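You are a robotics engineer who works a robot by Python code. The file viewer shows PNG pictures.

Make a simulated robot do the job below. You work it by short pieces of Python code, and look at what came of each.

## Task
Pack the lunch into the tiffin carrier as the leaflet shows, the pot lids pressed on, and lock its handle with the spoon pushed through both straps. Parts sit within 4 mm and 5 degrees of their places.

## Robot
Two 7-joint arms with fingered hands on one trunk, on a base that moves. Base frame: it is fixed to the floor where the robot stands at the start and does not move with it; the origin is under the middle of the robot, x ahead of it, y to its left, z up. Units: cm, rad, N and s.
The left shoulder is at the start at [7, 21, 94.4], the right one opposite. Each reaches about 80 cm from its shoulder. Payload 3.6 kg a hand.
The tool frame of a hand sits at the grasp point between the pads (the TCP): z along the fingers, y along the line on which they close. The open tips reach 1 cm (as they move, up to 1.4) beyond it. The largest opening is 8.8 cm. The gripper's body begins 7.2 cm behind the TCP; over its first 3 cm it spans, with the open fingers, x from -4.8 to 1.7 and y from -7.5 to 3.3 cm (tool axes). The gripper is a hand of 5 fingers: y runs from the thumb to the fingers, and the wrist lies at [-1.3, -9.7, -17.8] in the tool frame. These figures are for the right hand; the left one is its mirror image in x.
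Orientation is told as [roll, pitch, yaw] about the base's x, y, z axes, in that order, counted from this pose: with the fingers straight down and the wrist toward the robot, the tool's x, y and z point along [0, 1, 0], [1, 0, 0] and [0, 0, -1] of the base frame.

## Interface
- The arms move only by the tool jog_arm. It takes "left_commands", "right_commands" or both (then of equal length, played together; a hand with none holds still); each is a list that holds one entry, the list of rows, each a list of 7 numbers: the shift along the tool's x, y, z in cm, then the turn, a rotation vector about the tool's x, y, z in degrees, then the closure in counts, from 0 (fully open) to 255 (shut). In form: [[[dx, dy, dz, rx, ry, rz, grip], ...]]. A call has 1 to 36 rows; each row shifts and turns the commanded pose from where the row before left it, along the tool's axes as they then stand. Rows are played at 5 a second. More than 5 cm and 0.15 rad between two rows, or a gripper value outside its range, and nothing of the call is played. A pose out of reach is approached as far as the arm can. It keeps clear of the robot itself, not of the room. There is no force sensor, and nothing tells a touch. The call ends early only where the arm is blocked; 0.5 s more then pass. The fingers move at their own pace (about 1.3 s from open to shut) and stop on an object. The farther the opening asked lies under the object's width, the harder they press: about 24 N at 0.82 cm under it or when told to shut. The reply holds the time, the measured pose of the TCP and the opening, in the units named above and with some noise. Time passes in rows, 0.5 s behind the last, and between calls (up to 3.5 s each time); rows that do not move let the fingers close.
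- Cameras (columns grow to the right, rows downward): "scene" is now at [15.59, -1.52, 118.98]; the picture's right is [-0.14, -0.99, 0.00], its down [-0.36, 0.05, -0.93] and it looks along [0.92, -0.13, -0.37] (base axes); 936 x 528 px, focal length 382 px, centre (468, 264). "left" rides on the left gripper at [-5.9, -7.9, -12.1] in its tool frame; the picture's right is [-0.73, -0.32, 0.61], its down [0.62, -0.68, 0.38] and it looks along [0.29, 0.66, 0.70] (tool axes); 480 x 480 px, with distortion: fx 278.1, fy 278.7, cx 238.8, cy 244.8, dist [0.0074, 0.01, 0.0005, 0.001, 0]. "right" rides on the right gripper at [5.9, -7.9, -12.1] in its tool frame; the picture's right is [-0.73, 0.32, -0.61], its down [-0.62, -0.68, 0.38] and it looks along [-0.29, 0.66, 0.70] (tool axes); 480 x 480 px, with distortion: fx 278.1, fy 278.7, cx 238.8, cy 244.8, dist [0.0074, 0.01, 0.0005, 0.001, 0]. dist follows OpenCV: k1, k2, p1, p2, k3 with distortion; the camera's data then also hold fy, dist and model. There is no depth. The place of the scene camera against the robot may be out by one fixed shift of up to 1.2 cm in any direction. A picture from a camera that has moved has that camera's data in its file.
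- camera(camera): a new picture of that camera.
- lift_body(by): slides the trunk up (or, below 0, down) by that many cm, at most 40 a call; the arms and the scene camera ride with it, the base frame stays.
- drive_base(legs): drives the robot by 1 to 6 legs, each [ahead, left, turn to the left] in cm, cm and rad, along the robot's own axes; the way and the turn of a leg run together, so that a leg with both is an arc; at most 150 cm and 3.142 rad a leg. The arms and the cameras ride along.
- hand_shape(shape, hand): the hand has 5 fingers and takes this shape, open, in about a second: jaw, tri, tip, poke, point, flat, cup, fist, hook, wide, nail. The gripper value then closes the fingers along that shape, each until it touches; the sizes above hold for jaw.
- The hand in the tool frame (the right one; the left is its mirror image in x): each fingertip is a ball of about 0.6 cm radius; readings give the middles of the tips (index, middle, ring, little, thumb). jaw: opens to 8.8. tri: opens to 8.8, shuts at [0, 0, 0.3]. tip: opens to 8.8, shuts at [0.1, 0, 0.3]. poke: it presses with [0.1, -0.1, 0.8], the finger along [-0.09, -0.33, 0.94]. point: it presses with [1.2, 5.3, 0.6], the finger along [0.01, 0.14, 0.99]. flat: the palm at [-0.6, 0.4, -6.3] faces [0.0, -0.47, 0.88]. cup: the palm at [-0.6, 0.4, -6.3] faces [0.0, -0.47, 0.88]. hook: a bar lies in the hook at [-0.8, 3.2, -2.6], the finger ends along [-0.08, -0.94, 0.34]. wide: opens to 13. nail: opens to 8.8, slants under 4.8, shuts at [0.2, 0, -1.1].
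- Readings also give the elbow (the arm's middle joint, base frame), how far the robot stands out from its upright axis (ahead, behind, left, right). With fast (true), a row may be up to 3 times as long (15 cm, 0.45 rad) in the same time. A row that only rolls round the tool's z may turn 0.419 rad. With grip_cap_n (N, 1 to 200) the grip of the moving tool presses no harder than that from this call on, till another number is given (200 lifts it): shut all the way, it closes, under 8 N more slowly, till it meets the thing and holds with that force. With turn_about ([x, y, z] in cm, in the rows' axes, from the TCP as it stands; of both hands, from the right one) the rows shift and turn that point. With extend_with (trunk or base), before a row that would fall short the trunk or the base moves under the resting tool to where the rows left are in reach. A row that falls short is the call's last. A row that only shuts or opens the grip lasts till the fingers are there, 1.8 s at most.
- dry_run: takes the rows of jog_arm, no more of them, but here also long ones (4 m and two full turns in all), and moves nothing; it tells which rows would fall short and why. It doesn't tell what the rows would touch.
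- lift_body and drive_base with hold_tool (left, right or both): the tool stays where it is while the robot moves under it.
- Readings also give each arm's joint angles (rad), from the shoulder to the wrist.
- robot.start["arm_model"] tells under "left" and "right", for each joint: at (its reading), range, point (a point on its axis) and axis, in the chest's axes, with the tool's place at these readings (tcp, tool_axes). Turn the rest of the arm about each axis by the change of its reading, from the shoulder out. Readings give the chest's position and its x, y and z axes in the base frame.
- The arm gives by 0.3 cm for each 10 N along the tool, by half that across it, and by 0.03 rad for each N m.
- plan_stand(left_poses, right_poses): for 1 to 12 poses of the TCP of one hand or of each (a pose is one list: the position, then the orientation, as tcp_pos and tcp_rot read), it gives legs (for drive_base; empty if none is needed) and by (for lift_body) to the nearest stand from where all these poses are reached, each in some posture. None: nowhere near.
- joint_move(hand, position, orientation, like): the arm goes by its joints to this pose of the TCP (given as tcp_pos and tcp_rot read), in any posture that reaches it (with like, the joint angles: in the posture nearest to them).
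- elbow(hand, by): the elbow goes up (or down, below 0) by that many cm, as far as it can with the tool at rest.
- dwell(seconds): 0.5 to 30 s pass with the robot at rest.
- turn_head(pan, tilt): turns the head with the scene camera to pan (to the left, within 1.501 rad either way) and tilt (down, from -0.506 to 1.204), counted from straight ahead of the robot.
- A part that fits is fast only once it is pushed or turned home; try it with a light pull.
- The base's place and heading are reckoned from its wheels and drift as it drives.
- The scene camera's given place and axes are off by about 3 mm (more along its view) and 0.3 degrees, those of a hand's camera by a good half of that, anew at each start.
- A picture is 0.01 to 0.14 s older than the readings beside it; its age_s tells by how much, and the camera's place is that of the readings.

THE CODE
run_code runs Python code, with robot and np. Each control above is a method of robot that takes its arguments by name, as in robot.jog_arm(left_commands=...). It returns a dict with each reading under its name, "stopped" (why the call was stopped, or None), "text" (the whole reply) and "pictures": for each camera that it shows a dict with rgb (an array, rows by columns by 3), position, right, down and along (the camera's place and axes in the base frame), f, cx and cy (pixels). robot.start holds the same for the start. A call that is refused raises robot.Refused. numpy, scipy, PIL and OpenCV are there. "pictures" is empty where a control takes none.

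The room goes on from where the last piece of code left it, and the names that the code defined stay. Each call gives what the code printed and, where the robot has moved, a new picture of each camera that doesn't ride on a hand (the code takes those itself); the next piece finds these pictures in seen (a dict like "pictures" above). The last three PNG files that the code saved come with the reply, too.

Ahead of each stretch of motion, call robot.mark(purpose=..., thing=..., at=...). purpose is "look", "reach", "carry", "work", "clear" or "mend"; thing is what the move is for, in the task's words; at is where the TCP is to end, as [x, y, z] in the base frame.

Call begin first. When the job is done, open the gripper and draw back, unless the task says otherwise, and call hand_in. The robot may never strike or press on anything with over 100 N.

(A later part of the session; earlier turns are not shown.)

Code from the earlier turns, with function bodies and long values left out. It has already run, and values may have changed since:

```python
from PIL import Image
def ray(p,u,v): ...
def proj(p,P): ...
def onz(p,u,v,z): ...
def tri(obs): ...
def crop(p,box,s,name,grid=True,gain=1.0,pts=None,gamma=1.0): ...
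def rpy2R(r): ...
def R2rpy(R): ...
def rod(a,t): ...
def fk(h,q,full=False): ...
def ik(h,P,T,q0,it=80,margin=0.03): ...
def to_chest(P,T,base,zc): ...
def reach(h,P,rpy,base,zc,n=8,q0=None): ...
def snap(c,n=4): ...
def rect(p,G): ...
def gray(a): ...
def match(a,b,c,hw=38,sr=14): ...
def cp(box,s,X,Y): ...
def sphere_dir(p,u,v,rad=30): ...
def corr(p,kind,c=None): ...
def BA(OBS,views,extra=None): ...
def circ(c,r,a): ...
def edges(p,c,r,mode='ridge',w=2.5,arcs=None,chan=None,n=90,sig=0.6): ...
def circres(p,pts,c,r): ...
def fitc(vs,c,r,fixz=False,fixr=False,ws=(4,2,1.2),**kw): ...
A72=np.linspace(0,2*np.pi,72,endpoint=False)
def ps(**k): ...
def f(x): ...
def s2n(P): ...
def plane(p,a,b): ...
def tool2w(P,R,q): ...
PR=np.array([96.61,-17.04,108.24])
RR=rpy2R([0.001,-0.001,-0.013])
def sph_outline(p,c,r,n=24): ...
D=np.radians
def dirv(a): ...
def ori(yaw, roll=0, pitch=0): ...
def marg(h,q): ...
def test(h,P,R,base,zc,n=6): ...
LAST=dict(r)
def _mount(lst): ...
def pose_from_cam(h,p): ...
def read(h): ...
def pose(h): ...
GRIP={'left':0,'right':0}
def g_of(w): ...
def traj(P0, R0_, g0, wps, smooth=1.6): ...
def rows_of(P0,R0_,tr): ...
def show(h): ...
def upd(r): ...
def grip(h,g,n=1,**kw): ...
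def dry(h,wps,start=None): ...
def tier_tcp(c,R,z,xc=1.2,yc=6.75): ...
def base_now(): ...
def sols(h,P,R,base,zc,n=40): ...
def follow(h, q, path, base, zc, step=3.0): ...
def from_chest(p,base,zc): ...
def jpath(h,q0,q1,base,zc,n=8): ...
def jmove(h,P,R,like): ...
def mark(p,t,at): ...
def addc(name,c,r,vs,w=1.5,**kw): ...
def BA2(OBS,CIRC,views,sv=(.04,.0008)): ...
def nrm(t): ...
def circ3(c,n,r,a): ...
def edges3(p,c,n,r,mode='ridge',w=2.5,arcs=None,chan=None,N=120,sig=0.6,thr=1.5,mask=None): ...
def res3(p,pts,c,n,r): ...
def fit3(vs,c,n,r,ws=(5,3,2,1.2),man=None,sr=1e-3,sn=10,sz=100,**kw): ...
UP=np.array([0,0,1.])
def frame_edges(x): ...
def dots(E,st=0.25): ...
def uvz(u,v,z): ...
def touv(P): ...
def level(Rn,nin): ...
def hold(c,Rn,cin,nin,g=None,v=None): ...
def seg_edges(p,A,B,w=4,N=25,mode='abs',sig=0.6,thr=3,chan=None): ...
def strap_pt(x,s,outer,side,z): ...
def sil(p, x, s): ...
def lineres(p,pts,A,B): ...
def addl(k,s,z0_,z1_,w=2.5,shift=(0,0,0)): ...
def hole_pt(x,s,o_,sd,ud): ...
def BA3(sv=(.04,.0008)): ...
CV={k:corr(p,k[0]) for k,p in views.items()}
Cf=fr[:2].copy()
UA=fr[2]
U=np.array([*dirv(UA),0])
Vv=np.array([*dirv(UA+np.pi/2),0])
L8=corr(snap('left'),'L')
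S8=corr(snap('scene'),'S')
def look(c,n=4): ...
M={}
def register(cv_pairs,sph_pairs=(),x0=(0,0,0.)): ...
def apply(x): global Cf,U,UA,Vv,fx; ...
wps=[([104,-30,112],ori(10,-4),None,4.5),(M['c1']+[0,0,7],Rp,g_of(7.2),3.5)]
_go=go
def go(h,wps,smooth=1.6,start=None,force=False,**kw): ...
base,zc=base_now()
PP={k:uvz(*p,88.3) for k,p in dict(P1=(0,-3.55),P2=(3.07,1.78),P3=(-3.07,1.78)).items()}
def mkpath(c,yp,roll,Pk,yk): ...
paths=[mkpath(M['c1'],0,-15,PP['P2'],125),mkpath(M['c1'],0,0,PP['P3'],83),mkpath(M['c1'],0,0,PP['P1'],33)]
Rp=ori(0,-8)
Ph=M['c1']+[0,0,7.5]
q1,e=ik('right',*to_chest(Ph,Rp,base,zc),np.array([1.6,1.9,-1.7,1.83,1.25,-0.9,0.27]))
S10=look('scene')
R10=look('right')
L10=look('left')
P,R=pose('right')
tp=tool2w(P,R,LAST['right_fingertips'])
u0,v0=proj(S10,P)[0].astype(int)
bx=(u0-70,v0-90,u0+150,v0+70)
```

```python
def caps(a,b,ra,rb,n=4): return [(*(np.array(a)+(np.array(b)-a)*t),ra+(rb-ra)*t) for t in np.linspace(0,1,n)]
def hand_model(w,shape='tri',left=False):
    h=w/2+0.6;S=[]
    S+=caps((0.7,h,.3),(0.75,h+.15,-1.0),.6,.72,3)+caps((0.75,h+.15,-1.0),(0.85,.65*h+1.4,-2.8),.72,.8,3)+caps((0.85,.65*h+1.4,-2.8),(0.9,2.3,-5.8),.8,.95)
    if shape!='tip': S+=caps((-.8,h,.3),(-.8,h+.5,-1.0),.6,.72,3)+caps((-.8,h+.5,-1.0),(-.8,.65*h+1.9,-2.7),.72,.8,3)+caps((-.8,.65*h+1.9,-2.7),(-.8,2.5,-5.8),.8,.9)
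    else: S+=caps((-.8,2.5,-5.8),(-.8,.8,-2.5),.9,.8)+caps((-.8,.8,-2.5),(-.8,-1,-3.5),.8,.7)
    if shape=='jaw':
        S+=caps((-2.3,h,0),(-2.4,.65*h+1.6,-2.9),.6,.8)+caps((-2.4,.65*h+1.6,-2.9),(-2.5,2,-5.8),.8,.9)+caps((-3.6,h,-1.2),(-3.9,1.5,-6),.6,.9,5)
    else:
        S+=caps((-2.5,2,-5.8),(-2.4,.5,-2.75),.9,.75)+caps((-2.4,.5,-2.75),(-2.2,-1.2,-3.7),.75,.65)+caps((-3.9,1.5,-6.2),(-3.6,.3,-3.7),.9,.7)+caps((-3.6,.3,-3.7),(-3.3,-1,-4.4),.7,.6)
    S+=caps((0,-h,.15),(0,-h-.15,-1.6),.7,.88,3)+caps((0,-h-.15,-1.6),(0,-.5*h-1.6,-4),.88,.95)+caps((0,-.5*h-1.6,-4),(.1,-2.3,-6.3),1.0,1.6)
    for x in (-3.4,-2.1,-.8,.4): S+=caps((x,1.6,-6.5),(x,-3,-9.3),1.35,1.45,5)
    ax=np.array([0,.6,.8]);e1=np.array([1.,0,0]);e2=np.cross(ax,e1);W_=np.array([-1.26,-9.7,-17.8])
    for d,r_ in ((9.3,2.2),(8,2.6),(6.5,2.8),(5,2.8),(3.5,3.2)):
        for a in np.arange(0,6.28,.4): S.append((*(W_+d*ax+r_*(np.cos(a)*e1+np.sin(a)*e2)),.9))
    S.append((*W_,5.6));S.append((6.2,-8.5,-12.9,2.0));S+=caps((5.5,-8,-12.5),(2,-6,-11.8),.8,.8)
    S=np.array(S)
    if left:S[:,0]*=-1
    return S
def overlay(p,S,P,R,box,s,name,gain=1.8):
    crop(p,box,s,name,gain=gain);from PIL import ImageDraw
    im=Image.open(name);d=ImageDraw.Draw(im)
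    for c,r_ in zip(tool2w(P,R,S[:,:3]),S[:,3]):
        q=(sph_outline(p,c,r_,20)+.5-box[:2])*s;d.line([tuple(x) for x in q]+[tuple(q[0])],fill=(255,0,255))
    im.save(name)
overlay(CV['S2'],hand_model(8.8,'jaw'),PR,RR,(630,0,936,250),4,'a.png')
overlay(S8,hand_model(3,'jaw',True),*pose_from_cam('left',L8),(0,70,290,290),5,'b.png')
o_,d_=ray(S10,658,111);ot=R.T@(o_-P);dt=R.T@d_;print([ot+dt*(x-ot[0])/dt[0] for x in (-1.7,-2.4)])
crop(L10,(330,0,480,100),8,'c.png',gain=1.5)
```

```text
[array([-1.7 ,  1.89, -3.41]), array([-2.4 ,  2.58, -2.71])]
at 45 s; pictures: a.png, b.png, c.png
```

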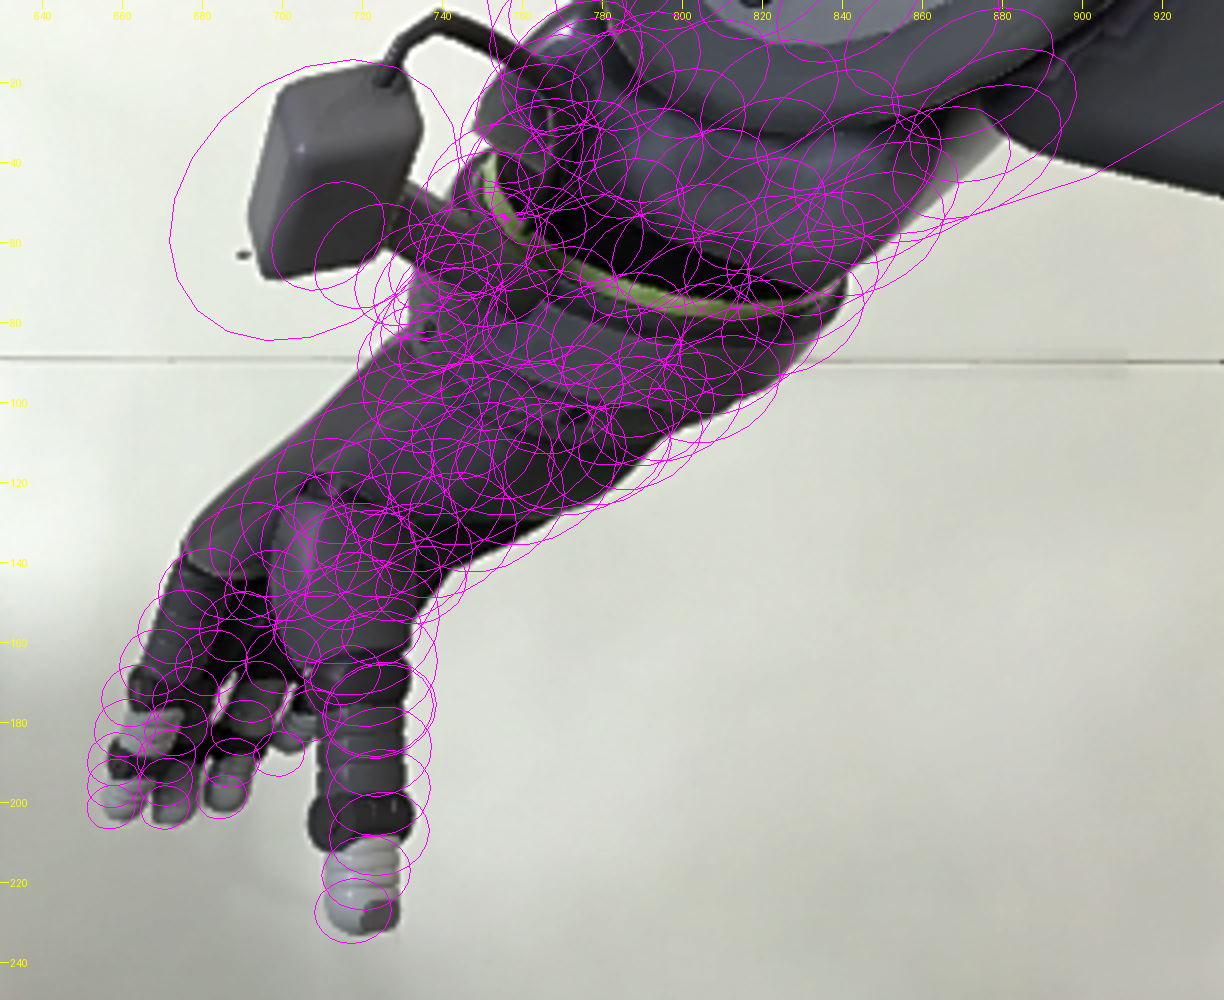

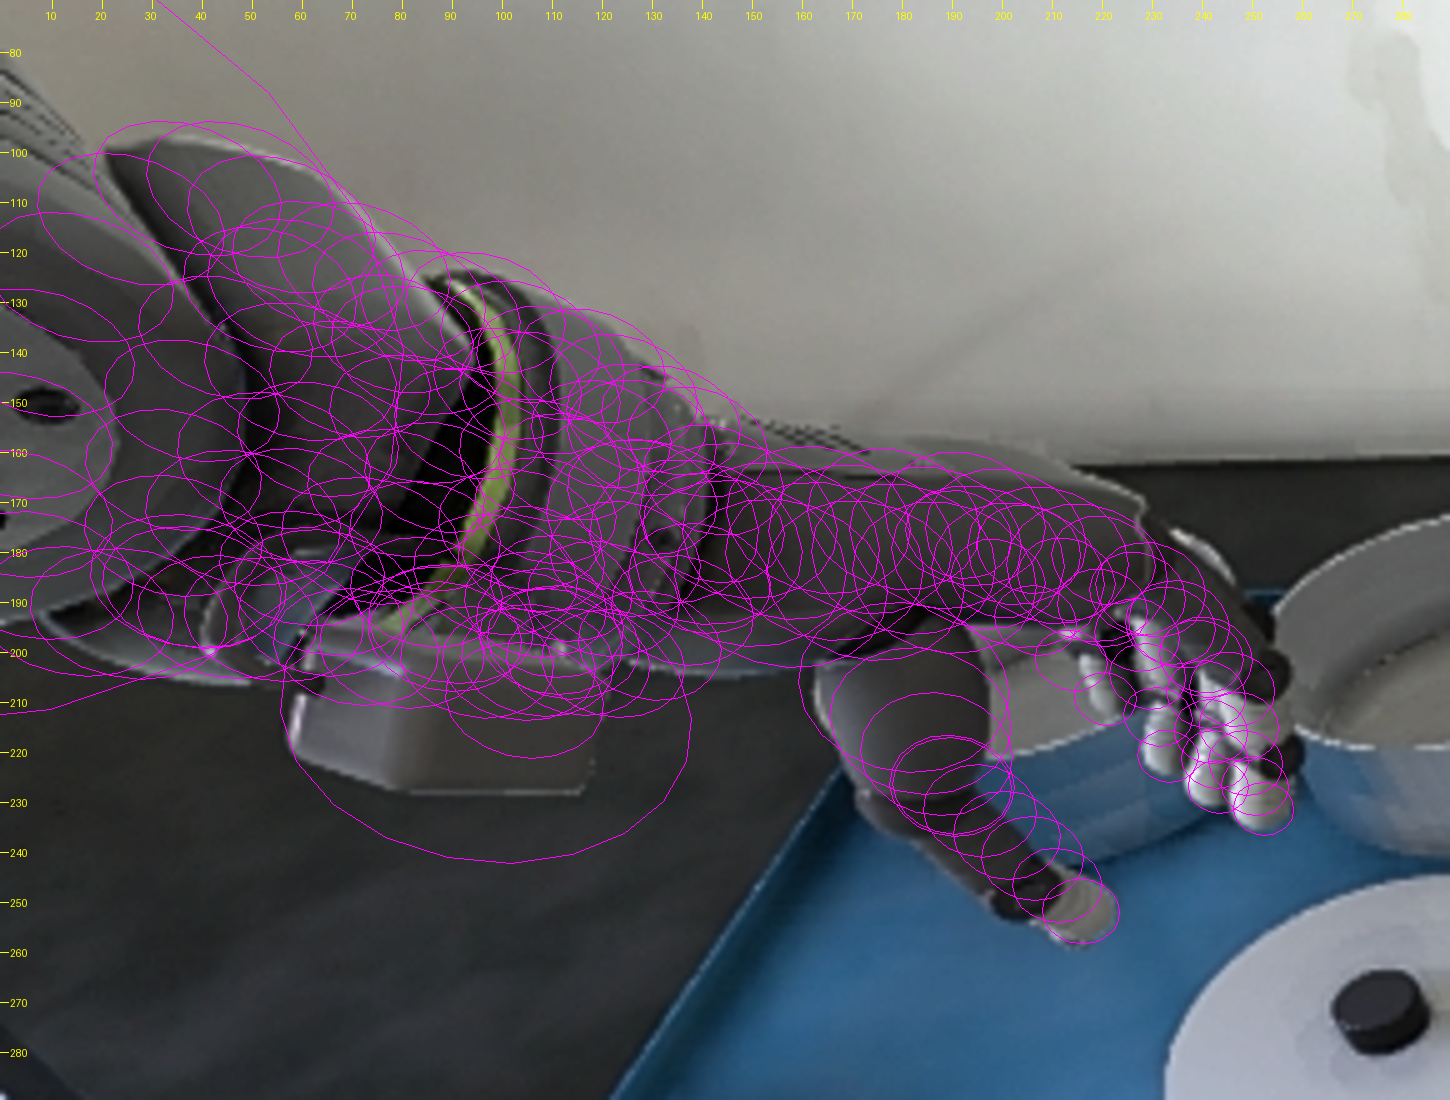

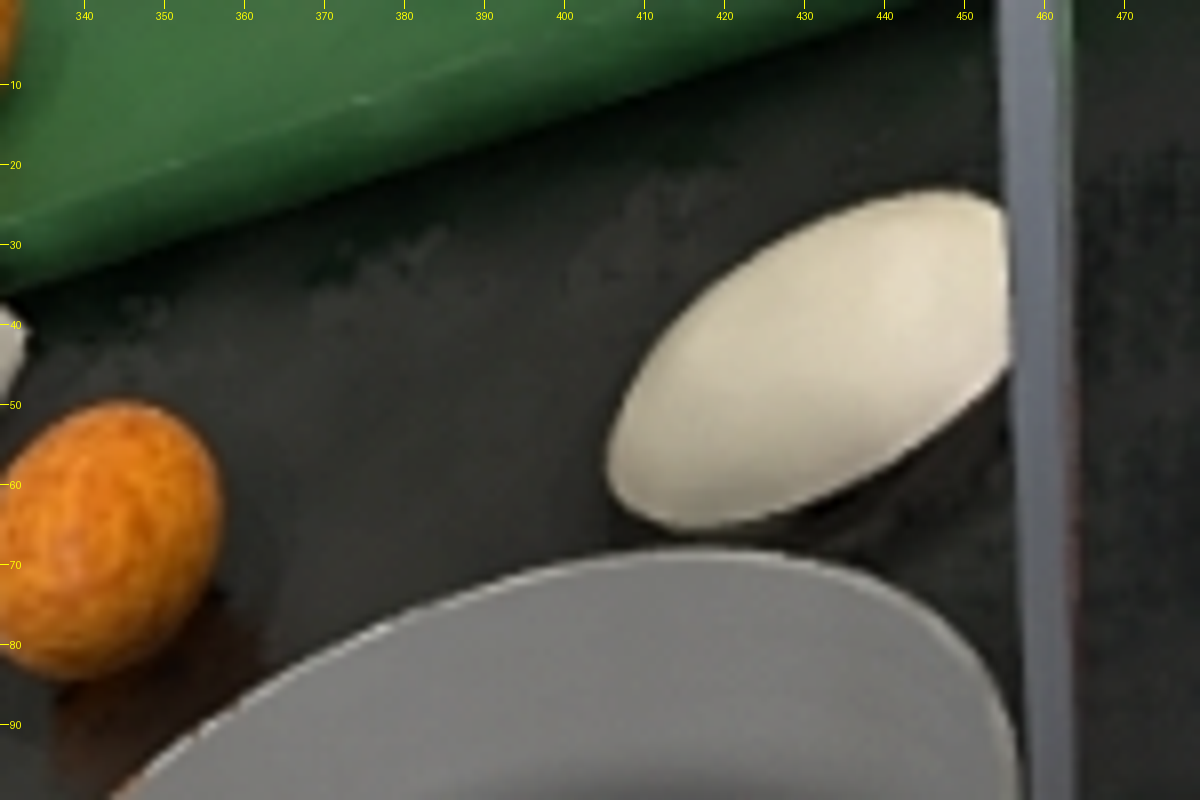

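```python
def hand_model(w,shape='tri',left=False):
    h=w/2+0.6;S=[]
    S+=caps((0.7,h,.3),(0.75,h+.2,-1.0),.6,.7,3)+caps((0.75,h+.2,-1.0),(0.85,.55*h+2.0,-2.8),.7,.75,3)+caps((0.85,.55*h+2.0,-2.8),(0.9,2.3,-6),.75,.95)
    if shape!='tip': S+=caps((-.8,h,.3),(-.8,h+.55,-1.0),.6,.7,3)+caps((-.8,h+.55,-1.0),(-.8,.55*h+2.6,-2.7),.7,.75,3)+caps((-.8,.55*h+2.6,-2.7),(-.8,2.7,-6),.75,.9)
    else: S+=caps((-.8,2.7,-6),(-.8,2.6,-2.4),.9,.75)+caps((-.8,2.6,-2.4),(-.8,.4,-2.5),.75,.7)
    if shape=='jaw':
        S+=caps((-2.3,h,0),(-2.4,.55*h+2.2,-2.9),.6,.75)+caps((-2.4,.55*h+2.2,-2.9),(-2.5,2.2,-6),.75,.9)+caps((-3.6,h,-1.2),(-3.9,1.5,-6.3),.6,.9,5)
    else:
        S+=caps((-2.5,2.2,-6),(-2.3,2.2,-2.8),.9,.7)+caps((-2.3,2.2,-2.8),(-2.2,.2,-2.9),.7,.65)+caps((-3.9,1.5,-6.3),(-3.7,1.6,-3.7),.9,.7)+caps((-3.7,1.6,-3.7),(-3.3,0,-3.7),.7,.6)
    S+=caps((0,-h,.15),(0,-.85*h-.9,-1.5),.7,.85,3)+caps((0,-.85*h-.9,-1.5),(0,-.4*h-2.4,-4),.85,.9)+caps((0,-.4*h-2.4,-4),(.1,-2.3,-6.3),.95,1.55)
    for x in (-3.4,-2.1,-.8,.4): S+=caps((x,1.8,-6.8),(x,-3,-9.5),1.4,1.5,5)
    ax=np.array([0,.6,.8]);e1=np.array([1.,0,0]);e2=np.cross(ax,e1);W_=np.array([-1.26,-9.7,-17.8])
    for d,r_ in ((9.3,2.1),(8,2.5),(6.5,2.7),(5,2.7),(3.5,3.2)):
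        for a in np.arange(0,6.28,.4): S.append((*(W_+d*ax+r_*(np.cos(a)*e1+np.sin(a)*e2)),.9))
    S.append((*W_,5.8));S.append((6.1,-8.4,-12.9,1.8));S+=caps((5.5,-8,-12.5),(2,-6,-11.8),.8,.8)+caps((5.8,-9.3,-14.3),(3.3,-9.3,-15.5),.5,.5)
    S=np.array(S)
    if left:S[:,0]*=-1
    return S
def boxd(Q,lo,hi):
    d=np.maximum(lo-Q,Q-hi);return np.linalg.norm(np.maximum(d,0),axis=1)+np.minimum(d.max(1),0)
def clear(S,P,R,rim=91.2,nb=(),det=False):
    W_=tool2w(P,R,S[:,:3])-[*Cf,0];Q=np.c_[W_@U,W_@Vv,W_[:,2]];r_=S[:,3]
    rad=np.hypot(Q[:,0],Q[:,1]);o={}
    o['wall']=boxd(np.c_[rad,Q[:,2]],np.array([6.76,85]),np.array([7.0,rim]))-r_
    o['near']=boxd(Q,np.array([-7.63,-1.1,85]),np.array([-7.22,1.1,106.2]))-r_
    o['far']=boxd(Q,np.array([7.22,-1.1,85]),np.array([7.63,1.1,106.2]))-r_
    for i,(u_,v_,rr,top) in enumerate(nb): o['nb%d'%i]=boxd(np.c_[np.hypot(Q[:,0]-u_,Q[:,1]-v_),Q[:,2]],np.array([-9,80]),np.array([rr,top]))-r_
    if det: return {k:(round(float(v.min()),2),np.round(S[np.argmin(v),:3],1).tolist()) for k,v in o.items()}
    return min(v.min() for v in o.values())
PUV=dict(P1=(0,-3.55),P2=(3.07,1.78),P3=(-3.07,1.78))
def table(S,k,z,yaws,rolls,rr=2.9,top=89.4,rim=91.2,PUV=PUV):
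    nb=[(*PUV[j],rr,top) for j in PUV if j!=k];print(k,'yaw_rel',list(yaws))
    for ro in rolls: print('%4d'%ro,np.array([clear(S,uvz(*PUV[k],z),ori(np.degrees(UA)+y,ro),rim,nb) for y in yaws]).round(1))
for w,z in ((6.0,88.5),(6.5,89.2)):
    S=hand_model(w);print('w',w)
    table(S,'P1',z,range(-30,41,10),(-20,-10,-5,0,5,10,20));table(S,'P2',z,range(90,151,10),(-25,-20,-15,-10,-5,0));table(S,'P3',z,range(40,101,10),(-10,-5,0,5,10,20))
```

```text
w 6.0
P1 yaw_rel [-30, -20, -10, 0, 10, 20, 30, 40]
 -20 [-1.2 -2.5 -3.7 -3.7 -3.  -2.4 -1.4 -1.1]
 -10 [-4.  -4.9 -4.2 -3.6 -2.6 -1.2 -0.7 -1.1]
  -5 [-5.  -4.4 -3.9 -2.8 -1.5 -0.3 -0.7 -1.1]
   0 [-4.4 -3.9 -2.9 -1.6 -0.5 -0.3 -0.7 -1.1]
   5 [-3.6 -2.8 -1.5 -1.  -0.3 -0.3 -0.7 -1. ]
  10 [-2.6 -1.4 -1.3 -1.  -0.5 -0.5 -0.8 -1. ]
  20 [-0.9 -2.  -1.4 -0.8 -0.7 -0.7 -1.  -1. ]
P2 yaw_rel [90, 100, 110, 120, 130, 140, 150]
 -25 [-0.8 -0.5 -0.   0.4 -0.2 -0.6 -1. ]
 -20 [-0.8 -0.6 -0.2  0.3  0.  -0.6 -0.9]
 -15 [-0.8 -0.6 -0.3  0.2 -0.3 -1.  -1. ]
 -10 [-0.7 -0.7 -0.4 -0.3 -0.9 -1.  -1.2]
  -5 [-0.7 -0.8 -0.8 -1.1 -1.2 -1.3 -1.5]
   0 [-0.7 -1.2 -1.6 -1.6 -1.2 -1.4 -1.2]
P3 yaw_rel [40, 50, 60, 70, 80, 90, 100]
 -10 [-1.3 -1.2 -1.1 -1.  -0.8 -0.8 -0.7]
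  -5 [-1.4 -1.  -0.7 -0.5 -0.7 -0.8 -0.8]
   0 [-1.  -0.8  0.1 -0.3 -0.6 -0.8 -0.8]
   5 [-0.6  0.2  0.3 -0.1 -0.5 -0.7 -0.8]
  10 [-0.6  0.1  0.4  0.  -0.3 -0.6 -0.9]
  20 [-0.7 -0.   0.2  0.2 -0.2 -0.5 -0.9]
w 6.5
P1 yaw_rel [-30, -20, -10, 0, 10, 20, 30, 40]
 -20 [-1.2 -2.5 -3.6 -3.7 -3.  -2.4 -1.4 -1. ]
 -10 [-3.8 -4.6 -4.  -3.5 -2.5 -1.2 -0.7 -1.1]
  -5 [-4.7 -4.2 -3.7 -2.7 -1.4 -0.4 -0.7 -1.1]
   0 [-4.2 -3.7 -2.8 -1.5 -0.5 -0.4 -0.8 -1.1]
   5 [-3.5 -2.7 -1.5 -1.  -0.3 -0.5 -0.8 -1. ]
  10 [-2.6 -1.4 -1.3 -1.  -0.5 -0.6 -0.9 -1. ]
  20 [-0.9 -2.  -1.4 -0.7 -0.7 -0.7 -0.9 -0.8]
P2 yaw_rel [90, 100, 110, 120, 130, 140, 150]
 -25 [-0.7 -0.6 -0.2  0.2  0.1 -0.3 -0.8]
 -20 [-0.7 -0.7 -0.3  0.1  0.2 -0.3 -0.9]
 -15 [-0.7 -0.8 -0.4  0.1 -0.3 -1.  -1. ]
 -10 [-0.7 -0.8 -0.5 -0.3 -0.9 -1.  -1.1]
  -5 [-0.7 -0.8 -0.8 -1.1 -1.2 -1.2 -1.4]
   0 [-0.7 -1.2 -1.6 -1.6 -1.2 -1.3 -1.2]
P3 yaw_rel [40, 50, 60, 70, 80, 90, 100]
 -10 [-1.2 -1.2 -1.1 -1.  -0.8 -0.8 -0.8]
  -5 [-1.3 -1.  -0.7 -0.4 -0.8 -0.8 -0.8]
   0 [-0.9 -0.8  0.1 -0.3 -0.7 -0.8 -0.7]
   5 [-0.6  0.1  0.2 -0.2 -0.6 -0.8 -0.8]
  10 [-0.4  0.1  0.3 -0.1 -0.5 -0.8 -0.8]
  20 [-0.4  0.2  0.4 -0.  -0.4 -0.7 -0.8]
at 45 s; pictures: none, as the robot has not moved
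```

```python
_hm=hand_model
def hand_model(w,shape='tri',left=False):
    S=_hm(w,shape,False)
    if shape in('tip','nail'): S[:9,0]-=np.linspace(.55,0.1,9)
    if left:S[:,0]*=-1
    return S
def best(S,k,z,yr,rr_,pr=(0,),rr=2.9,top=89.4,rim=91.2,PUV=PUV,nbs=None):
    nb=[(*PUV[j],rr,top) for j in (PUV if nbs is None else nbs) if j!=k];out=[]
    for y in yr:
        for ro in rr_:
            for pi in pr:
                d=clear(S,uvz(*PUV[k],z),ori(np.degrees(UA)+y,ro,pi),rim,nb,True)
                sc_=min([d['wall'][0]+.3]+[d[j][0]*.8 for j in('near','far')]+[d[j][0]+.2 for j in d if j[:2]=='nb'])
                out.append((sc_-abs(ro)*.002-abs(pi)*.005,y,ro,pi,d))
    out.sort(key=lambda x:-x[0]);o=out[0];print(k,'yaw',o[1],'roll',o[2],'pitch',o[3],o[4])
PUV=dict(P1=(0,-3.5),P2=(3.03,1.75),P3=(-3.03,1.75))
for sh in('tri','tip'):
  for w,z,pr in ((5.8,88.6,(0,)),(5.8,88.6,(-10,-5,0,5,10)),(6.3,89.2,(0,))):
    S=hand_model(w,sh);print(sh,'w',w)
    best(S,'P1',z,range(0,36,3),range(-15,21,4),pr);best(S,'P2',z,range(105,141,3),range(-36,-9,4),pr);best(S,'P3',z,range(45,81,3),range(-4,25,4),pr)
```

```text
tri w 5.8
P1 yaw 18 roll 1 pitch 0 {'wall': (-0.12, [0.0, -3.8, -2.3]), 'near': (0.21, [4.3, -7.3, -12.3]), 'far': (2.49, [-0.8, 4.5, -2.7]), 'nb0': (-0.07, [0.8, 3.7, -1.0]), 'nb1': (2.81, [0.0, -3.5, 0.2])}
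P2 yaw 120 roll -20 pitch 0 {'wall': (0.38, [-0.8, 4.5, -2.7]), 'near': (5.71, [0.4, 1.8, -6.8]), 'far': (1.2, [-3.4, -3.0, -9.5]), 'nb0': (1.22, [0.0, -3.9, -1.5]), 'nb1': (0.57, [0.8, 3.8, -1.9])}
P3 yaw 57 roll 8 pitch 0 {'wall': (0.57, [0.8, 3.9, -2.8]), 'near': (1.14, [3.2, -6.7, -12.0]), 'far': (4.29, [-3.4, 1.8, -6.8]), 'nb0': (1.52, [-2.2, 0.2, -2.9]), 'nb1': (0.68, [-0.8, 4.0, -1.0])}
tri w 5.8
P1 yaw 6 roll 1 pitch 10 {'wall': (-0.02, [0.0, -3.8, -3.2]), 'near': (0.55, [3.2, -6.7, -12.0]), 'far': (3.38, [0.8, 3.7, -1.0]), 'nb0': (0.74, [0.7, 3.6, -0.4]), 'nb1': (2.08, [0.0, -3.5, 0.2])}
P2 yaw 117 roll -24 pitch 10 {'wall': (0.61, [-0.8, 3.5, 0.3]), 'near': (5.76, [0.4, 1.8, -6.8]), 'far': (1.38, [-3.4, -3.0, -9.5]), 'nb0': (0.94, [0.0, -3.8, -2.3]), 'nb1': (0.64, [0.8, 3.7, -1.0])}
P3 yaw 60 roll 12 pitch 5 {'wall': (0.66, [0.7, 3.5, 0.3]), 'near': (1.6, [0.0, -3.7, -0.7]), 'far': (4.16, [-3.4, 1.8, -6.8]), 'nb0': (1.26, [-2.2, 0.2, -2.9]), 'nb1': (0.79, [-0.8, 4.0, -1.0])}
tri w 6.3
P1 yaw 18 roll -3 pitch 0 {'wall': (-0.23, [0.0, -4.1, -1.5]), 'near': (0.08, [4.3, -7.3, -12.3]), 'far': (2.31, [-0.8, 4.7, -2.7]), 'nb0': (-0.09, [0.7, 3.8, -0.4]), 'nb1': (2.9, [0.0, -3.9, -0.7])}
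P2 yaw 123 roll -24 pitch 0 {'wall': (0.41, [-0.8, 4.3, -1.0]), 'near': (5.3, [0.4, 1.8, -6.8]), 'far': (1.37, [0.0, -3.8, 0.2]), 'nb0': (1.59, [0.0, -4.1, -1.5]), 'nb1': (0.57, [0.8, 4.0, -1.0])}
P3 yaw 57 roll 16 pitch 0 {'wall': (0.57, [0.8, 4.0, -1.0]), 'near': (1.39, [0.0, -3.8, 0.2]), 'far': (3.6, [-3.4, 1.8, -6.8]), 'nb0': (1.59, [-2.2, 0.2, -2.9]), 'nb1': (0.72, [-0.8, 4.3, -1.0])}
tip w 5.8
P1 yaw 18 roll 1 pitch 0 {'wall': (-0.12, [0.0, -3.8, -2.3]), 'near': (0.21, [4.3, -7.3, -12.3]), 'far': (2.97, [0.6, 3.9, -2.8]), 'nb0': (0.29, [0.4, 3.7, -1.0]), 'nb1': (2.81, [0.0, -3.5, 0.2])}
P2 yaw 117 roll -24 pitch 0 {'wall': (1.05, [0.1, 3.5, 0.3]), 'near': (5.34, [0.4, 1.8, -6.8]), 'far': (1.82, [0.0, -3.5, 0.2]), 'nb0': (0.92, [0.0, -3.9, -1.5]), 'nb1': (0.94, [0.5, 3.8, -1.9])}
P3 yaw 57 roll 12 pitch 0 {'wall': (0.72, [0.0, -3.9, -1.5]), 'near': (1.5, [0.0, -3.7, -0.7]), 'far': (3.93, [-3.4, 1.8, -6.8]), 'nb0': (1.3, [-2.2, 0.2, -2.9]), 'nb1': (0.76, [-2.3, 2.2, -2.8])}
tip w 5.8
P1 yaw 6 roll 1 pitch 10 {'wall': (-0.02, [0.0, -3.8, -3.2]), 'near': (0.55, [3.2, -6.7, -12.0]), 'far': (3.46, [0.6, 3.9, -2.8]), 'nb0': (1.23, [0.2, 3.6, -0.4]), 'nb1': (2.08, [0.0, -3.5, 0.2])}
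P2 yaw 117 roll -24 pitch 5 {'wall': (1.02, [0.0, -3.9, -1.5]), 'near': (5.51, [0.4, 1.8, -6.8]), 'far': (1.59, [-3.4, -3.0, -9.5]), 'nb0': (0.95, [0.0, -3.8, -2.3]), 'nb1': (0.95, [0.5, 3.8, -1.9])}
P3 yaw 63 roll 12 pitch 5 {'wall': (0.81, [0.4, 3.7, -1.0]), 'near': (1.79, [0.0, -3.7, -0.7]), 'far': (4.1, [-3.4, 1.8, -6.8]), 'nb0': (1.23, [0.0, -3.9, -1.5]), 'nb1': (0.94, [-2.3, 2.2, -2.8])}
tip w 6.3
P1 yaw 18 roll -3 pitch 0 {'wall': (-0.23, [0.0, -4.1, -1.5]), 'near': (0.08, [4.3, -7.3, -12.3]), 'far': (2.87, [0.6, 4.1, -2.8]), 'nb0': (0.4, [0.2, 3.8, -0.4]), 'nb1': (2.9, [0.0, -3.9, -0.7])}
P2 yaw 117 roll -24 pitch 0 {'wall': (0.87, [0.1, 3.8, 0.3]), 'near': (5.34, [0.4, 1.8, -6.8]), 'far': (1.73, [0.0, -3.8, 0.2]), 'nb0': (1.22, [0.0, -4.1, -1.5]), 'nb1': (1.31, [0.5, 4.0, -1.9])}
P3 yaw 60 roll 20 pitch 0 {'wall': (0.74, [0.4, 4.0, -1.0]), 'near': (1.56, [0.0, -3.8, 0.2]), 'far': (3.21, [-3.4, 1.8, -6.8]), 'nb0': (1.43, [-2.2, 0.2, -2.9]), 'nb1': (0.94, [-2.3, 2.2, -2.8])}
at 45 s; pictures: none, as the robot has not moved
```

```python
S=hand_model(6.3,'tip')
for dl in (0,5,10,15,20,30):
    PU={k:tuple(3.5*dirv(D(a+dl))) for k,a in dict(P1=270,P2=30,P3=150).items()};print('delta',dl)
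    best(S,'P1',89.2,range(dl-6,dl+27,3),range(-15,21,4),PUV=PU)
    best(S,'P2',89.2,range(dl+105,dl+135,3),range(-48,-15,4),PUV=PU)
print('lean left')
best(S,'P1',89.2,range(-21,7,3),range(-56,-30,4))
print('pitched')
best(S,'P1',89.2,range(0,22,3),range(-8,13,4),(5,))
best(S,'P1',89.2,range(0,22,3),range(-8,13,4),(-5,))
```

```text
delta 0
P1 yaw 18 roll 1 pitch 0 {'wall': (-0.25, [0.0, -4.1, -1.5]), 'near': (0.17, [4.3, -7.3, -12.3]), 'far': (2.83, [0.6, 4.1, -2.8]), 'nb0': (0.35, [0.2, 3.8, -0.4]), 'nb1': (2.83, [0.0, -3.8, 0.2])}
P2 yaw 117 roll -24 pitch 0 {'wall': (0.91, [0.1, 3.8, 0.3]), 'near': (5.3, [0.4, 1.8, -6.8]), 'far': (1.78, [0.0, -3.8, 0.2]), 'nb0': (1.17, [0.0, -4.1, -1.5]), 'nb1': (1.27, [0.5, 4.0, -1.9])}
delta 5
P1 yaw 20 roll 1 pitch 0 {'wall': (-0.13, [0.0, -4.1, -1.5]), 'near': (0.17, [6.1, -8.4, -12.9]), 'far': (2.57, [0.6, 4.1, -2.8]), 'nb0': (0.54, [0.2, 3.8, -0.4]), 'nb1': (2.65, [0.0, -3.8, 0.2])}
P2 yaw 122 roll -24 pitch 0 {'wall': (0.91, [0.1, 3.8, 0.3]), 'near': (5.12, [0.4, 1.8, -6.8]), 'far': (1.61, [0.0, -3.8, 0.2]), 'nb0': (1.17, [0.0, -4.1, -1.5]), 'nb1': (1.27, [0.5, 4.0, -1.9])}
delta 10
P1 yaw 25 roll -3 pitch 0 {'wall': (-0.08, [0.0, -4.1, -1.5]), 'near': (0.27, [4.3, -7.3, -12.3]), 'far': (2.49, [0.6, 4.1, -2.8]), 'nb0': (0.52, [0.2, 3.8, -0.4]), 'nb1': (2.63, [0.0, -3.9, -0.7])}
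P2 yaw 127 roll -24 pitch 0 {'wall': (0.91, [0.1, 3.8, 0.3]), 'near': (4.96, [0.4, 1.8, -6.8]), 'far': (1.53, [0.0, -3.8, 0.2]), 'nb0': (1.17, [0.0, -4.1, -1.5]), 'nb1': (1.27, [0.5, 4.0, -1.9])}
delta 15
P1 yaw 30 roll -7 pitch 0 {'wall': (-0.02, [0.0, -4.1, -1.5]), 'near': (0.37, [4.3, -7.3, -12.3]), 'far': (2.41, [0.3, 4.0, -1.0]), 'nb0': (0.48, [0.4, 4.0, -1.0]), 'nb1': (2.59, [0.0, -3.9, -0.7])}
P2 yaw 132 roll -28 pitch 0 {'wall': (0.89, [0.1, 3.8, 0.3]), 'near': (4.47, [0.4, 1.8, -6.8]), 'far': (1.48, [0.0, -3.8, 0.2]), 'nb0': (1.06, [0.0, -4.1, -1.5]), 'nb1': (1.14, [0.5, 4.0, -1.9])}
delta 20
P1 yaw 32 roll -7 pitch 0 {'wall': (0.11, [0.0, -4.1, -1.5]), 'near': (0.45, [4.3, -7.3, -12.3]), 'far': (2.2, [0.3, 4.0, -1.0]), 'nb0': (0.65, [0.4, 4.0, -1.0]), 'nb1': (2.4, [0.0, -3.9, -0.7])}
P2 yaw 137 roll -28 pitch 0 {'wall': (0.89, [0.1, 3.8, 0.3]), 'near': (4.34, [0.4, 1.8, -6.8]), 'far': (1.48, [0.0, -3.8, 0.2]), 'nb0': (1.06, [0.0, -4.1, -1.5]), 'nb1': (1.14, [0.5, 4.0, -1.9])}
delta 30
P1 yaw 39 roll -3 pitch 0 {'wall': (0.17, [0.0, -4.1, -1.5]), 'near': (0.61, [6.1, -8.4, -12.9]), 'far': (1.93, [0.3, 4.0, -1.0]), 'nb0': (0.9, [0.4, 4.0, -1.0]), 'nb1': (2.25, [0.0, -3.9, -0.7])}
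P2 yaw 147 roll -32 pitch 0 {'wall': (0.88, [0.1, 3.8, 0.3]), 'near': (3.91, [0.4, 1.8, -6.8]), 'far': (1.57, [-3.5, -5.8, -10.7]), 'nb0': (0.96, [0.0, -4.1, -1.5]), 'nb1': (1.01, [0.5, 4.0, -1.9])}
lean left
P1 yaw -3 roll -48 pitch 0 {'wall': (0.78, [0.1, 3.8, 0.3]), 'near': (0.86, [-2.9, -6.4, -10.3]), 'far': (2.29, [0.6, 4.1, -2.8]), 'nb0': (0.5, [0.6, 4.1, -2.8]), 'nb1': (0.61, [0.0, -4.1, -1.5])}
pitched
P1 yaw 6 roll 8 pitch 5 {'wall': (-0.06, [0.0, -4.0, -2.3]), 'near': (0.38, [4.3, -7.3, -12.3]), 'far': (3.18, [0.6, 4.1, -2.8]), 'nb0': (1.34, [0.1, 3.8, 0.3]), 'nb1': (2.09, [0.0, -3.8, 0.2])}
P1 yaw 18 roll 12 pitch -5 {'wall': (-0.38, [0.0, -4.1, -1.5]), 'near': (-0.08, [6.1, -8.4, -12.9]), 'far': (2.58, [0.6, 4.1, -2.8]), 'nb0': (0.41, [0.2, 3.8, -0.4]), 'nb1': (2.94, [0.0, -3.8, 0.2])}
at 45 s; pictures: none, as the robot has not moved
```

```python
r=upd(robot.hand_shape(shape='tip',hand='right'));GRIP['right']=0
print(r['right_fingertips'])
c1,_,r1=fit3([(R10,dict(mode='fall',chan=[1,-.5,.5])),(S10,dict(mode='fall',chan=[1,-.5,.5]))],M['c1'],UP,2.65,sr=1,sn=1e-4,ws=(2,1.2))
crop(R10,(100,260,200,370),9,'b.png',gain=1.4,pts=proj(R10,circ3(c1,UP,r1,A72[::2])))
Rp=ori(20,-24)
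for nm,wp in (('pick',[(M['c1']+[0,0,-.6],Rp)]),('place',[(M['c1']+[0,0,-.6],Rp),(M['c1']+[0,0,7],Rp),(uvz(1,-16,97),ori(np.degrees(UA)+110,-24)),(uvz(*PUV['P2'],96),ori(np.degrees(UA)+117,-24)),(uvz(*PUV['P2'],88.5),ori(np.degrees(UA)+117,-24))])):
    print(nm,dry('right',wp))
```

```text
[[-0.01, 4.94, 0.16], [-0.81, -0.3, -3.87], [-2.15, -0.67, -4.6], [-3.11, -0.69, -5.25], [-0.01, -4.99, 0.09]]
c [102.98 -45.09  89.08] tilt(deg x,y) [0. 0.] r 2.624 med 0.19 [120, 114]
pick every row is in reach
right fingertips at the last pose, as now bent (base frame): [[107.6, -43.6, 88.1], [102.4, -44.5, 92.1], [102.5, -45.5, 93.4], [102.6, -46.1, 94.3], [98.3, -47.0, 88.2]]
place every row is in reach
right fingertips at the last pose, as now bent (base frame): [[95.0, 8.9, 88.4], [97.6, 4.3, 92.4], [98.5, 4.6, 93.6], [99.1, 5.0, 94.6], [101.3, 1.3, 88.5]]
at 46 s; pictures: scene, b.png
```

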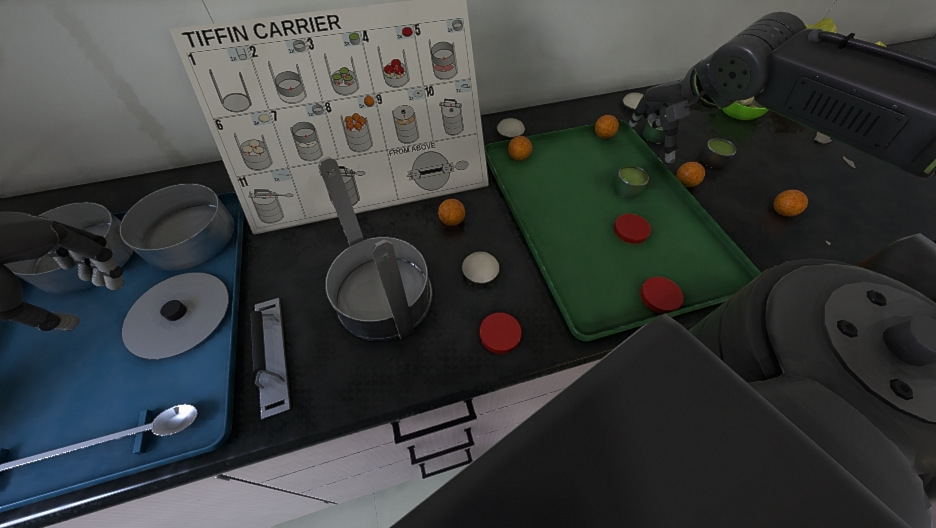

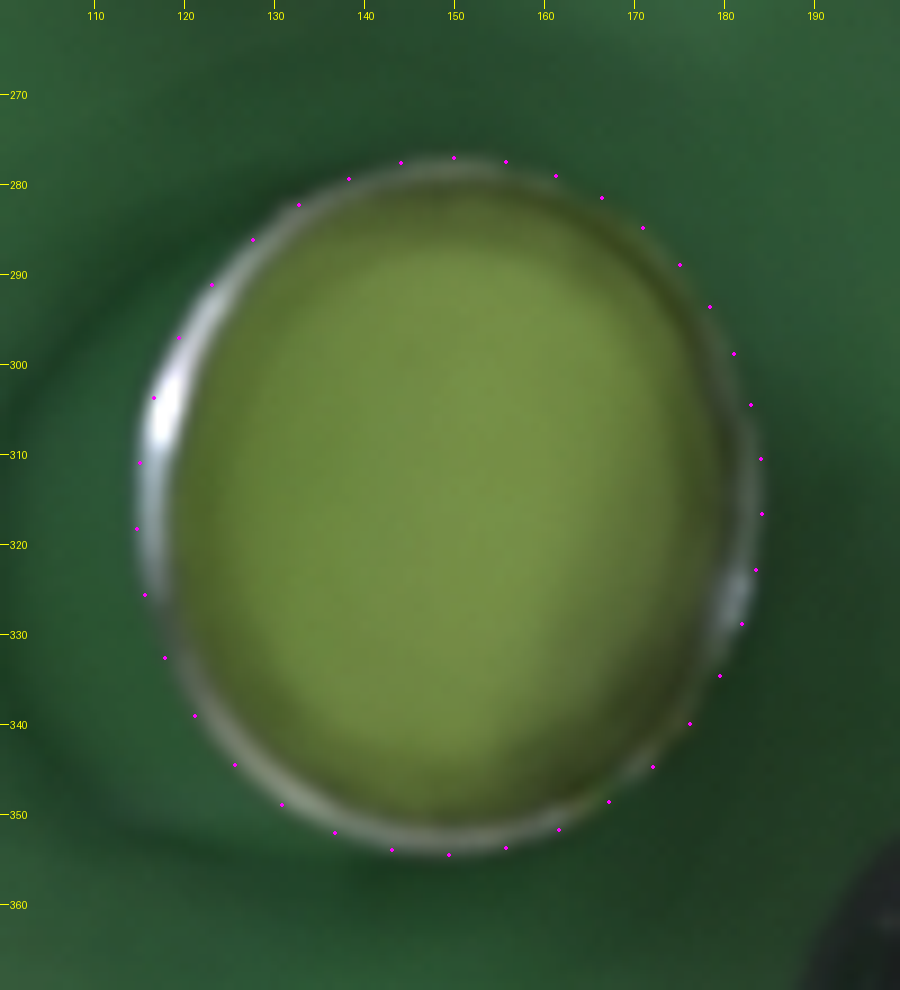

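```python
def tcp_for(pt,R,off=(0,0,.25)): return np.array(pt,float)-R@np.array(off)
pin=np.array([103.0,-45.12,88.15])
mark('reach','first chutney pot',pin)
go('right',[(tcp_for(pin+[0,0,3],Rp),Rp,g_of(7.0),2.5),(tcp_for(pin,Rp),Rp,None,1.2)])
print(LAST['right_fingertips'])
Ra1=look('right')
grip('right',255,grip_cap_n=10)
Ra2=look('right');Pg,Rg=pose('right')
mark('carry','first chutney pot into the tier',uvz(*PUV['P2'],88.5))
go('right',[(Pg+[0,0,5],None,None,2.0)])
print(LAST['right_fingertips'])
Ra3=look('right');Sa3=look('scene');P,R=pose('right')
cpot=np.array([102.98,-45.09,89.0]);cin=Rg.T@(cpot-Pg);nin=Rg.T@UP
for p,nm,c in ((Ra1,'a.png',cpot),(Ra2,'b.png',cpot),(Ra3,'c.png',P+R@cin)): crop(p,(140,190,340,400),4,nm,gain=1.4,pts=proj(p,circ3(c,UP,2.62,A72[::2])))
```

```text
rows 8 err [-0.06  0.01 -0.03] [ 0.23  0.08 -0.32]
right t 49.1 P [102.91 -45.02  88.35] rpy [-23.76   0.    19.68] w 6.99 q [1.504, 1.878, -1.908, 1.861, 0.909, -0.546, 0.171] stop None
[[0.02, 4.13, 0.27], [-0.68, -0.37, -4.0], [-2.09, -0.57, -4.7], [-3.11, -0.69, -5.25], [-0.08, -4.17, 0.28]]
w 4.49 [[-0.03, 2.74, 0.25], [-0.7, -0.26, -4.86], [-2.09, -0.51, -5.52], [-3.06, -0.49, -5.91], [-0.01, -3.05, 0.15]] None
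rows 5 err [-0.18 -0.05  0.08] [ 0.03  0.   -0.02]
right t 53.3 P [102.78 -45.01  93.5 ] rpy [-23.84   0.05  19.83] w 4.42 q [1.501, 1.932, -1.731, 1.918, 1.077, -0.689, 0.019] stop None
[[-0.03, 2.74, 0.25], [-0.7, -0.26, -4.86], [-2.09, -0.51, -5.52], [-3.06, -0.49, -5.91], [0.03, -3.11, 0.24]]
at 53 s; pictures: scene, a.png, b.png, c.png
```

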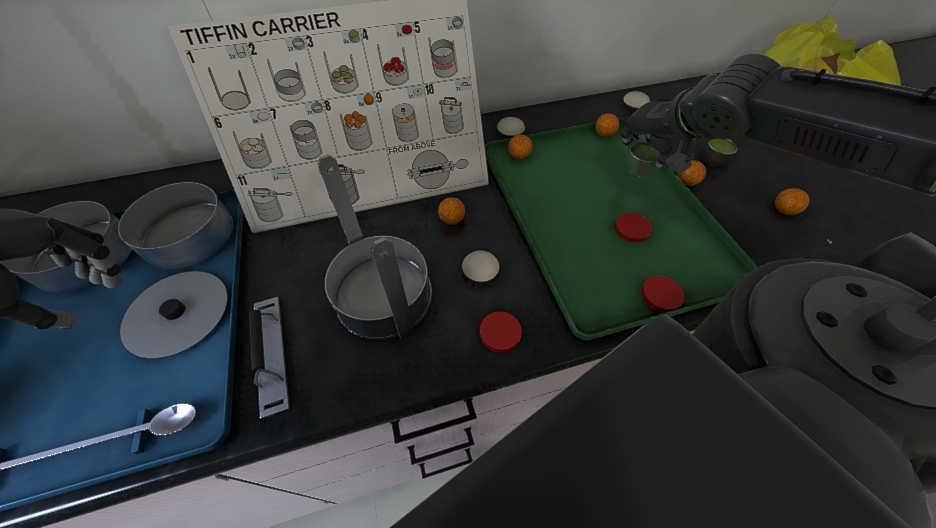

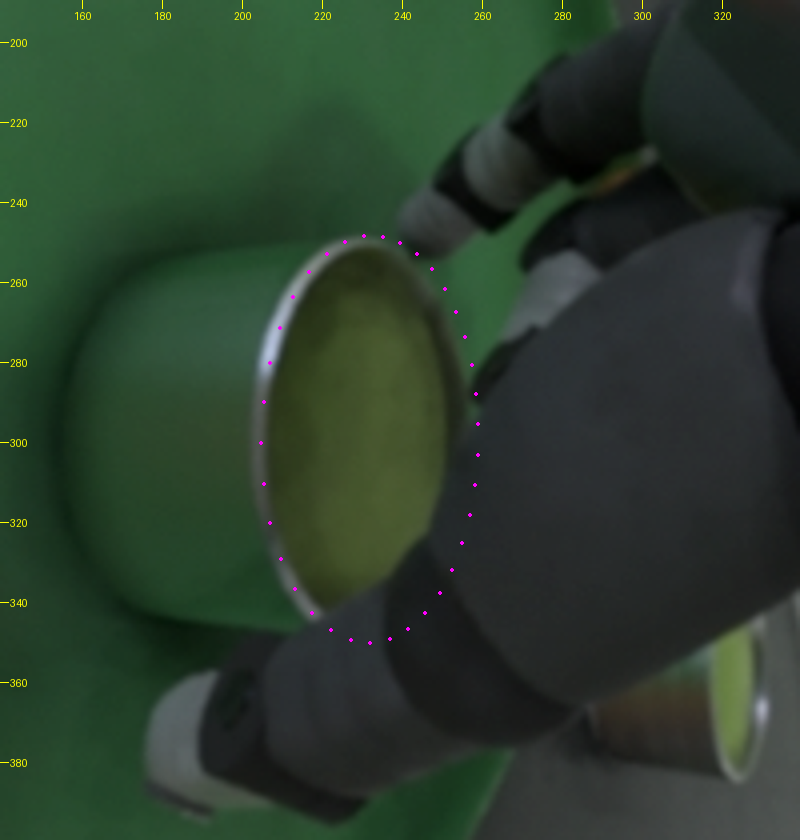

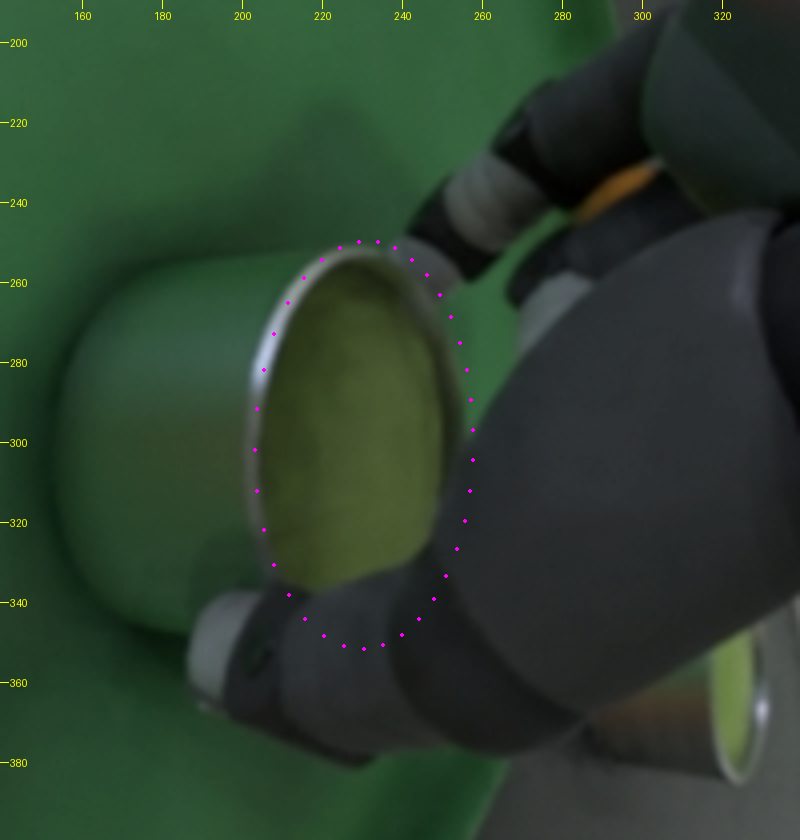

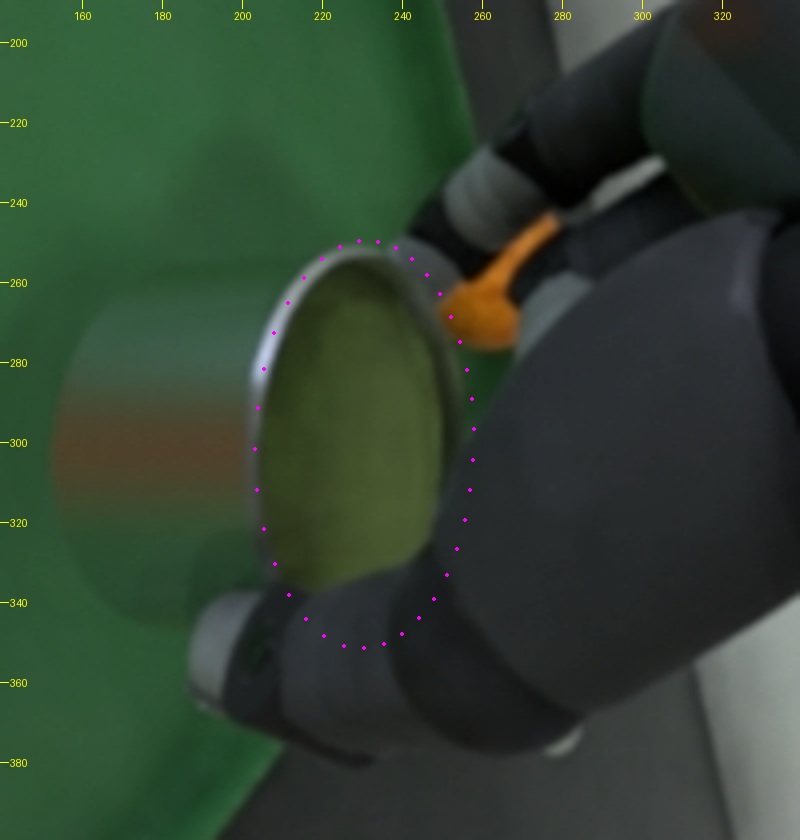

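```python
YA=lambda y:np.degrees(UA)+y
def pathclear(h,wps,w,shape='tip',rim=91.2,nb=(),start=None,obj=None):
    P0,R0_=start or pose(h);tr=traj(P0,R0_,GRIP[h],wps);S=hand_model(w,shape,h=='left')
    if obj is not None:S=np.vstack([S,obj])
    c=[clear(S,P,R,rim,nb) for P,R,g in tr];i=int(np.argmin(c));print('clear',np.round(c,1),clear(S,*tr[i][:2],rim,nb,True))
def disc(cin,nin,r,h,n=16):
    e1=np.cross(nin,[0,1,0]);e1/=np.linalg.norm(e1);e2=np.cross(nin,e1)
    return np.array([(*(cin-nin*z+r*(np.cos(a)*e1+np.sin(a)*e2)),0) for a in np.linspace(0,6.283,n,endpoint=False) for z in (0,h/2,h)])
c,n,_=fit3([(Ra3,dict(mode='fall',chan=[1,-.5,.5],arcs=[(-60,150)]))],P+R@cin,UP,2.62,sn=1e-4,sz=.1,ws=(3,2,1.2))
cin=R.T@(c-P);print(cin)
T1=touv(M['tier1'])[:2];print(T1)
def place_uv(k,z,c0=None): return uvz(*(np.array(PUV[k])+(T1 if c0 is None else c0)),z)
R2_=ori(YA(117),-24)
wps=[hold([102.5,-38,98],ori(45,-24),cin,nin),hold(uvz(1.5,-13,98),ori(YA(105),-24),cin,nin),hold(uvz(2.2,-2,96.5),R2_,cin,nin,None,3),hold(place_uv('P2',95.2),R2_,cin,nin,None,1.8)]
pathclear('right',wps,4.8,obj=disc(cin,nin,2.62,3.2))
go('right',wps)
S11=look('scene');L11=look('left');R11=look('right');P,R=pose('right');c=P+R@cin
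crop(S11,(290,130,520,360),5,'a.png',gain=1.7,pts=proj(S11,circ3(c,UP,2.62,A72[::2])))
crop(L11,(260,0,480,220),5,'b.png',gain=1.5,pts=proj(L11,circ3(c,UP,2.62,A72[::2])))
crop(R11,(0,0,480,480),2.5,'c.png',gain=1.4,pts=np.vstack([proj(R11,circ3(c,UP,2.62,A72[::2])),proj(R11,circ3(M['tier1'],UP,6.89,A72))]))
```

```text
c [102.6  -45.1   94.08] tilt(deg x,y) [-0.  0.] r 2.620 med 0.09 [41]
[-0.25 -0.2  -0.52]
[-0.16  0.14]
clear [33.7 33.7 33.1 31.2 28.5 25.6 22.8 20.  17.5 14.9 12.2  9.7  7.2  4.9  3.3  2.8  2.4  2.3  2.1  1.4  1.1] {'wall': (1.07, [-1.4, -0.2, 3.5]), 'near': (5.09, [0.4, 1.8, -6.8]), 'far': (1.86, [-1.9, -2.1, 0.2])}
rows 21 err [-0.38 -0.19 -0.19] [-0.2   0.09  0.33]
right t 58.7 P [97.47  5.07 94.43] rpy [-23.68   0.15 130.47] w 4.42 q [1.532, 0.949, -1.716, 1.991, 1.923, -0.78, -1.314] stop None
at 59 s; pictures: scene, a.png, b.png, c.png
```

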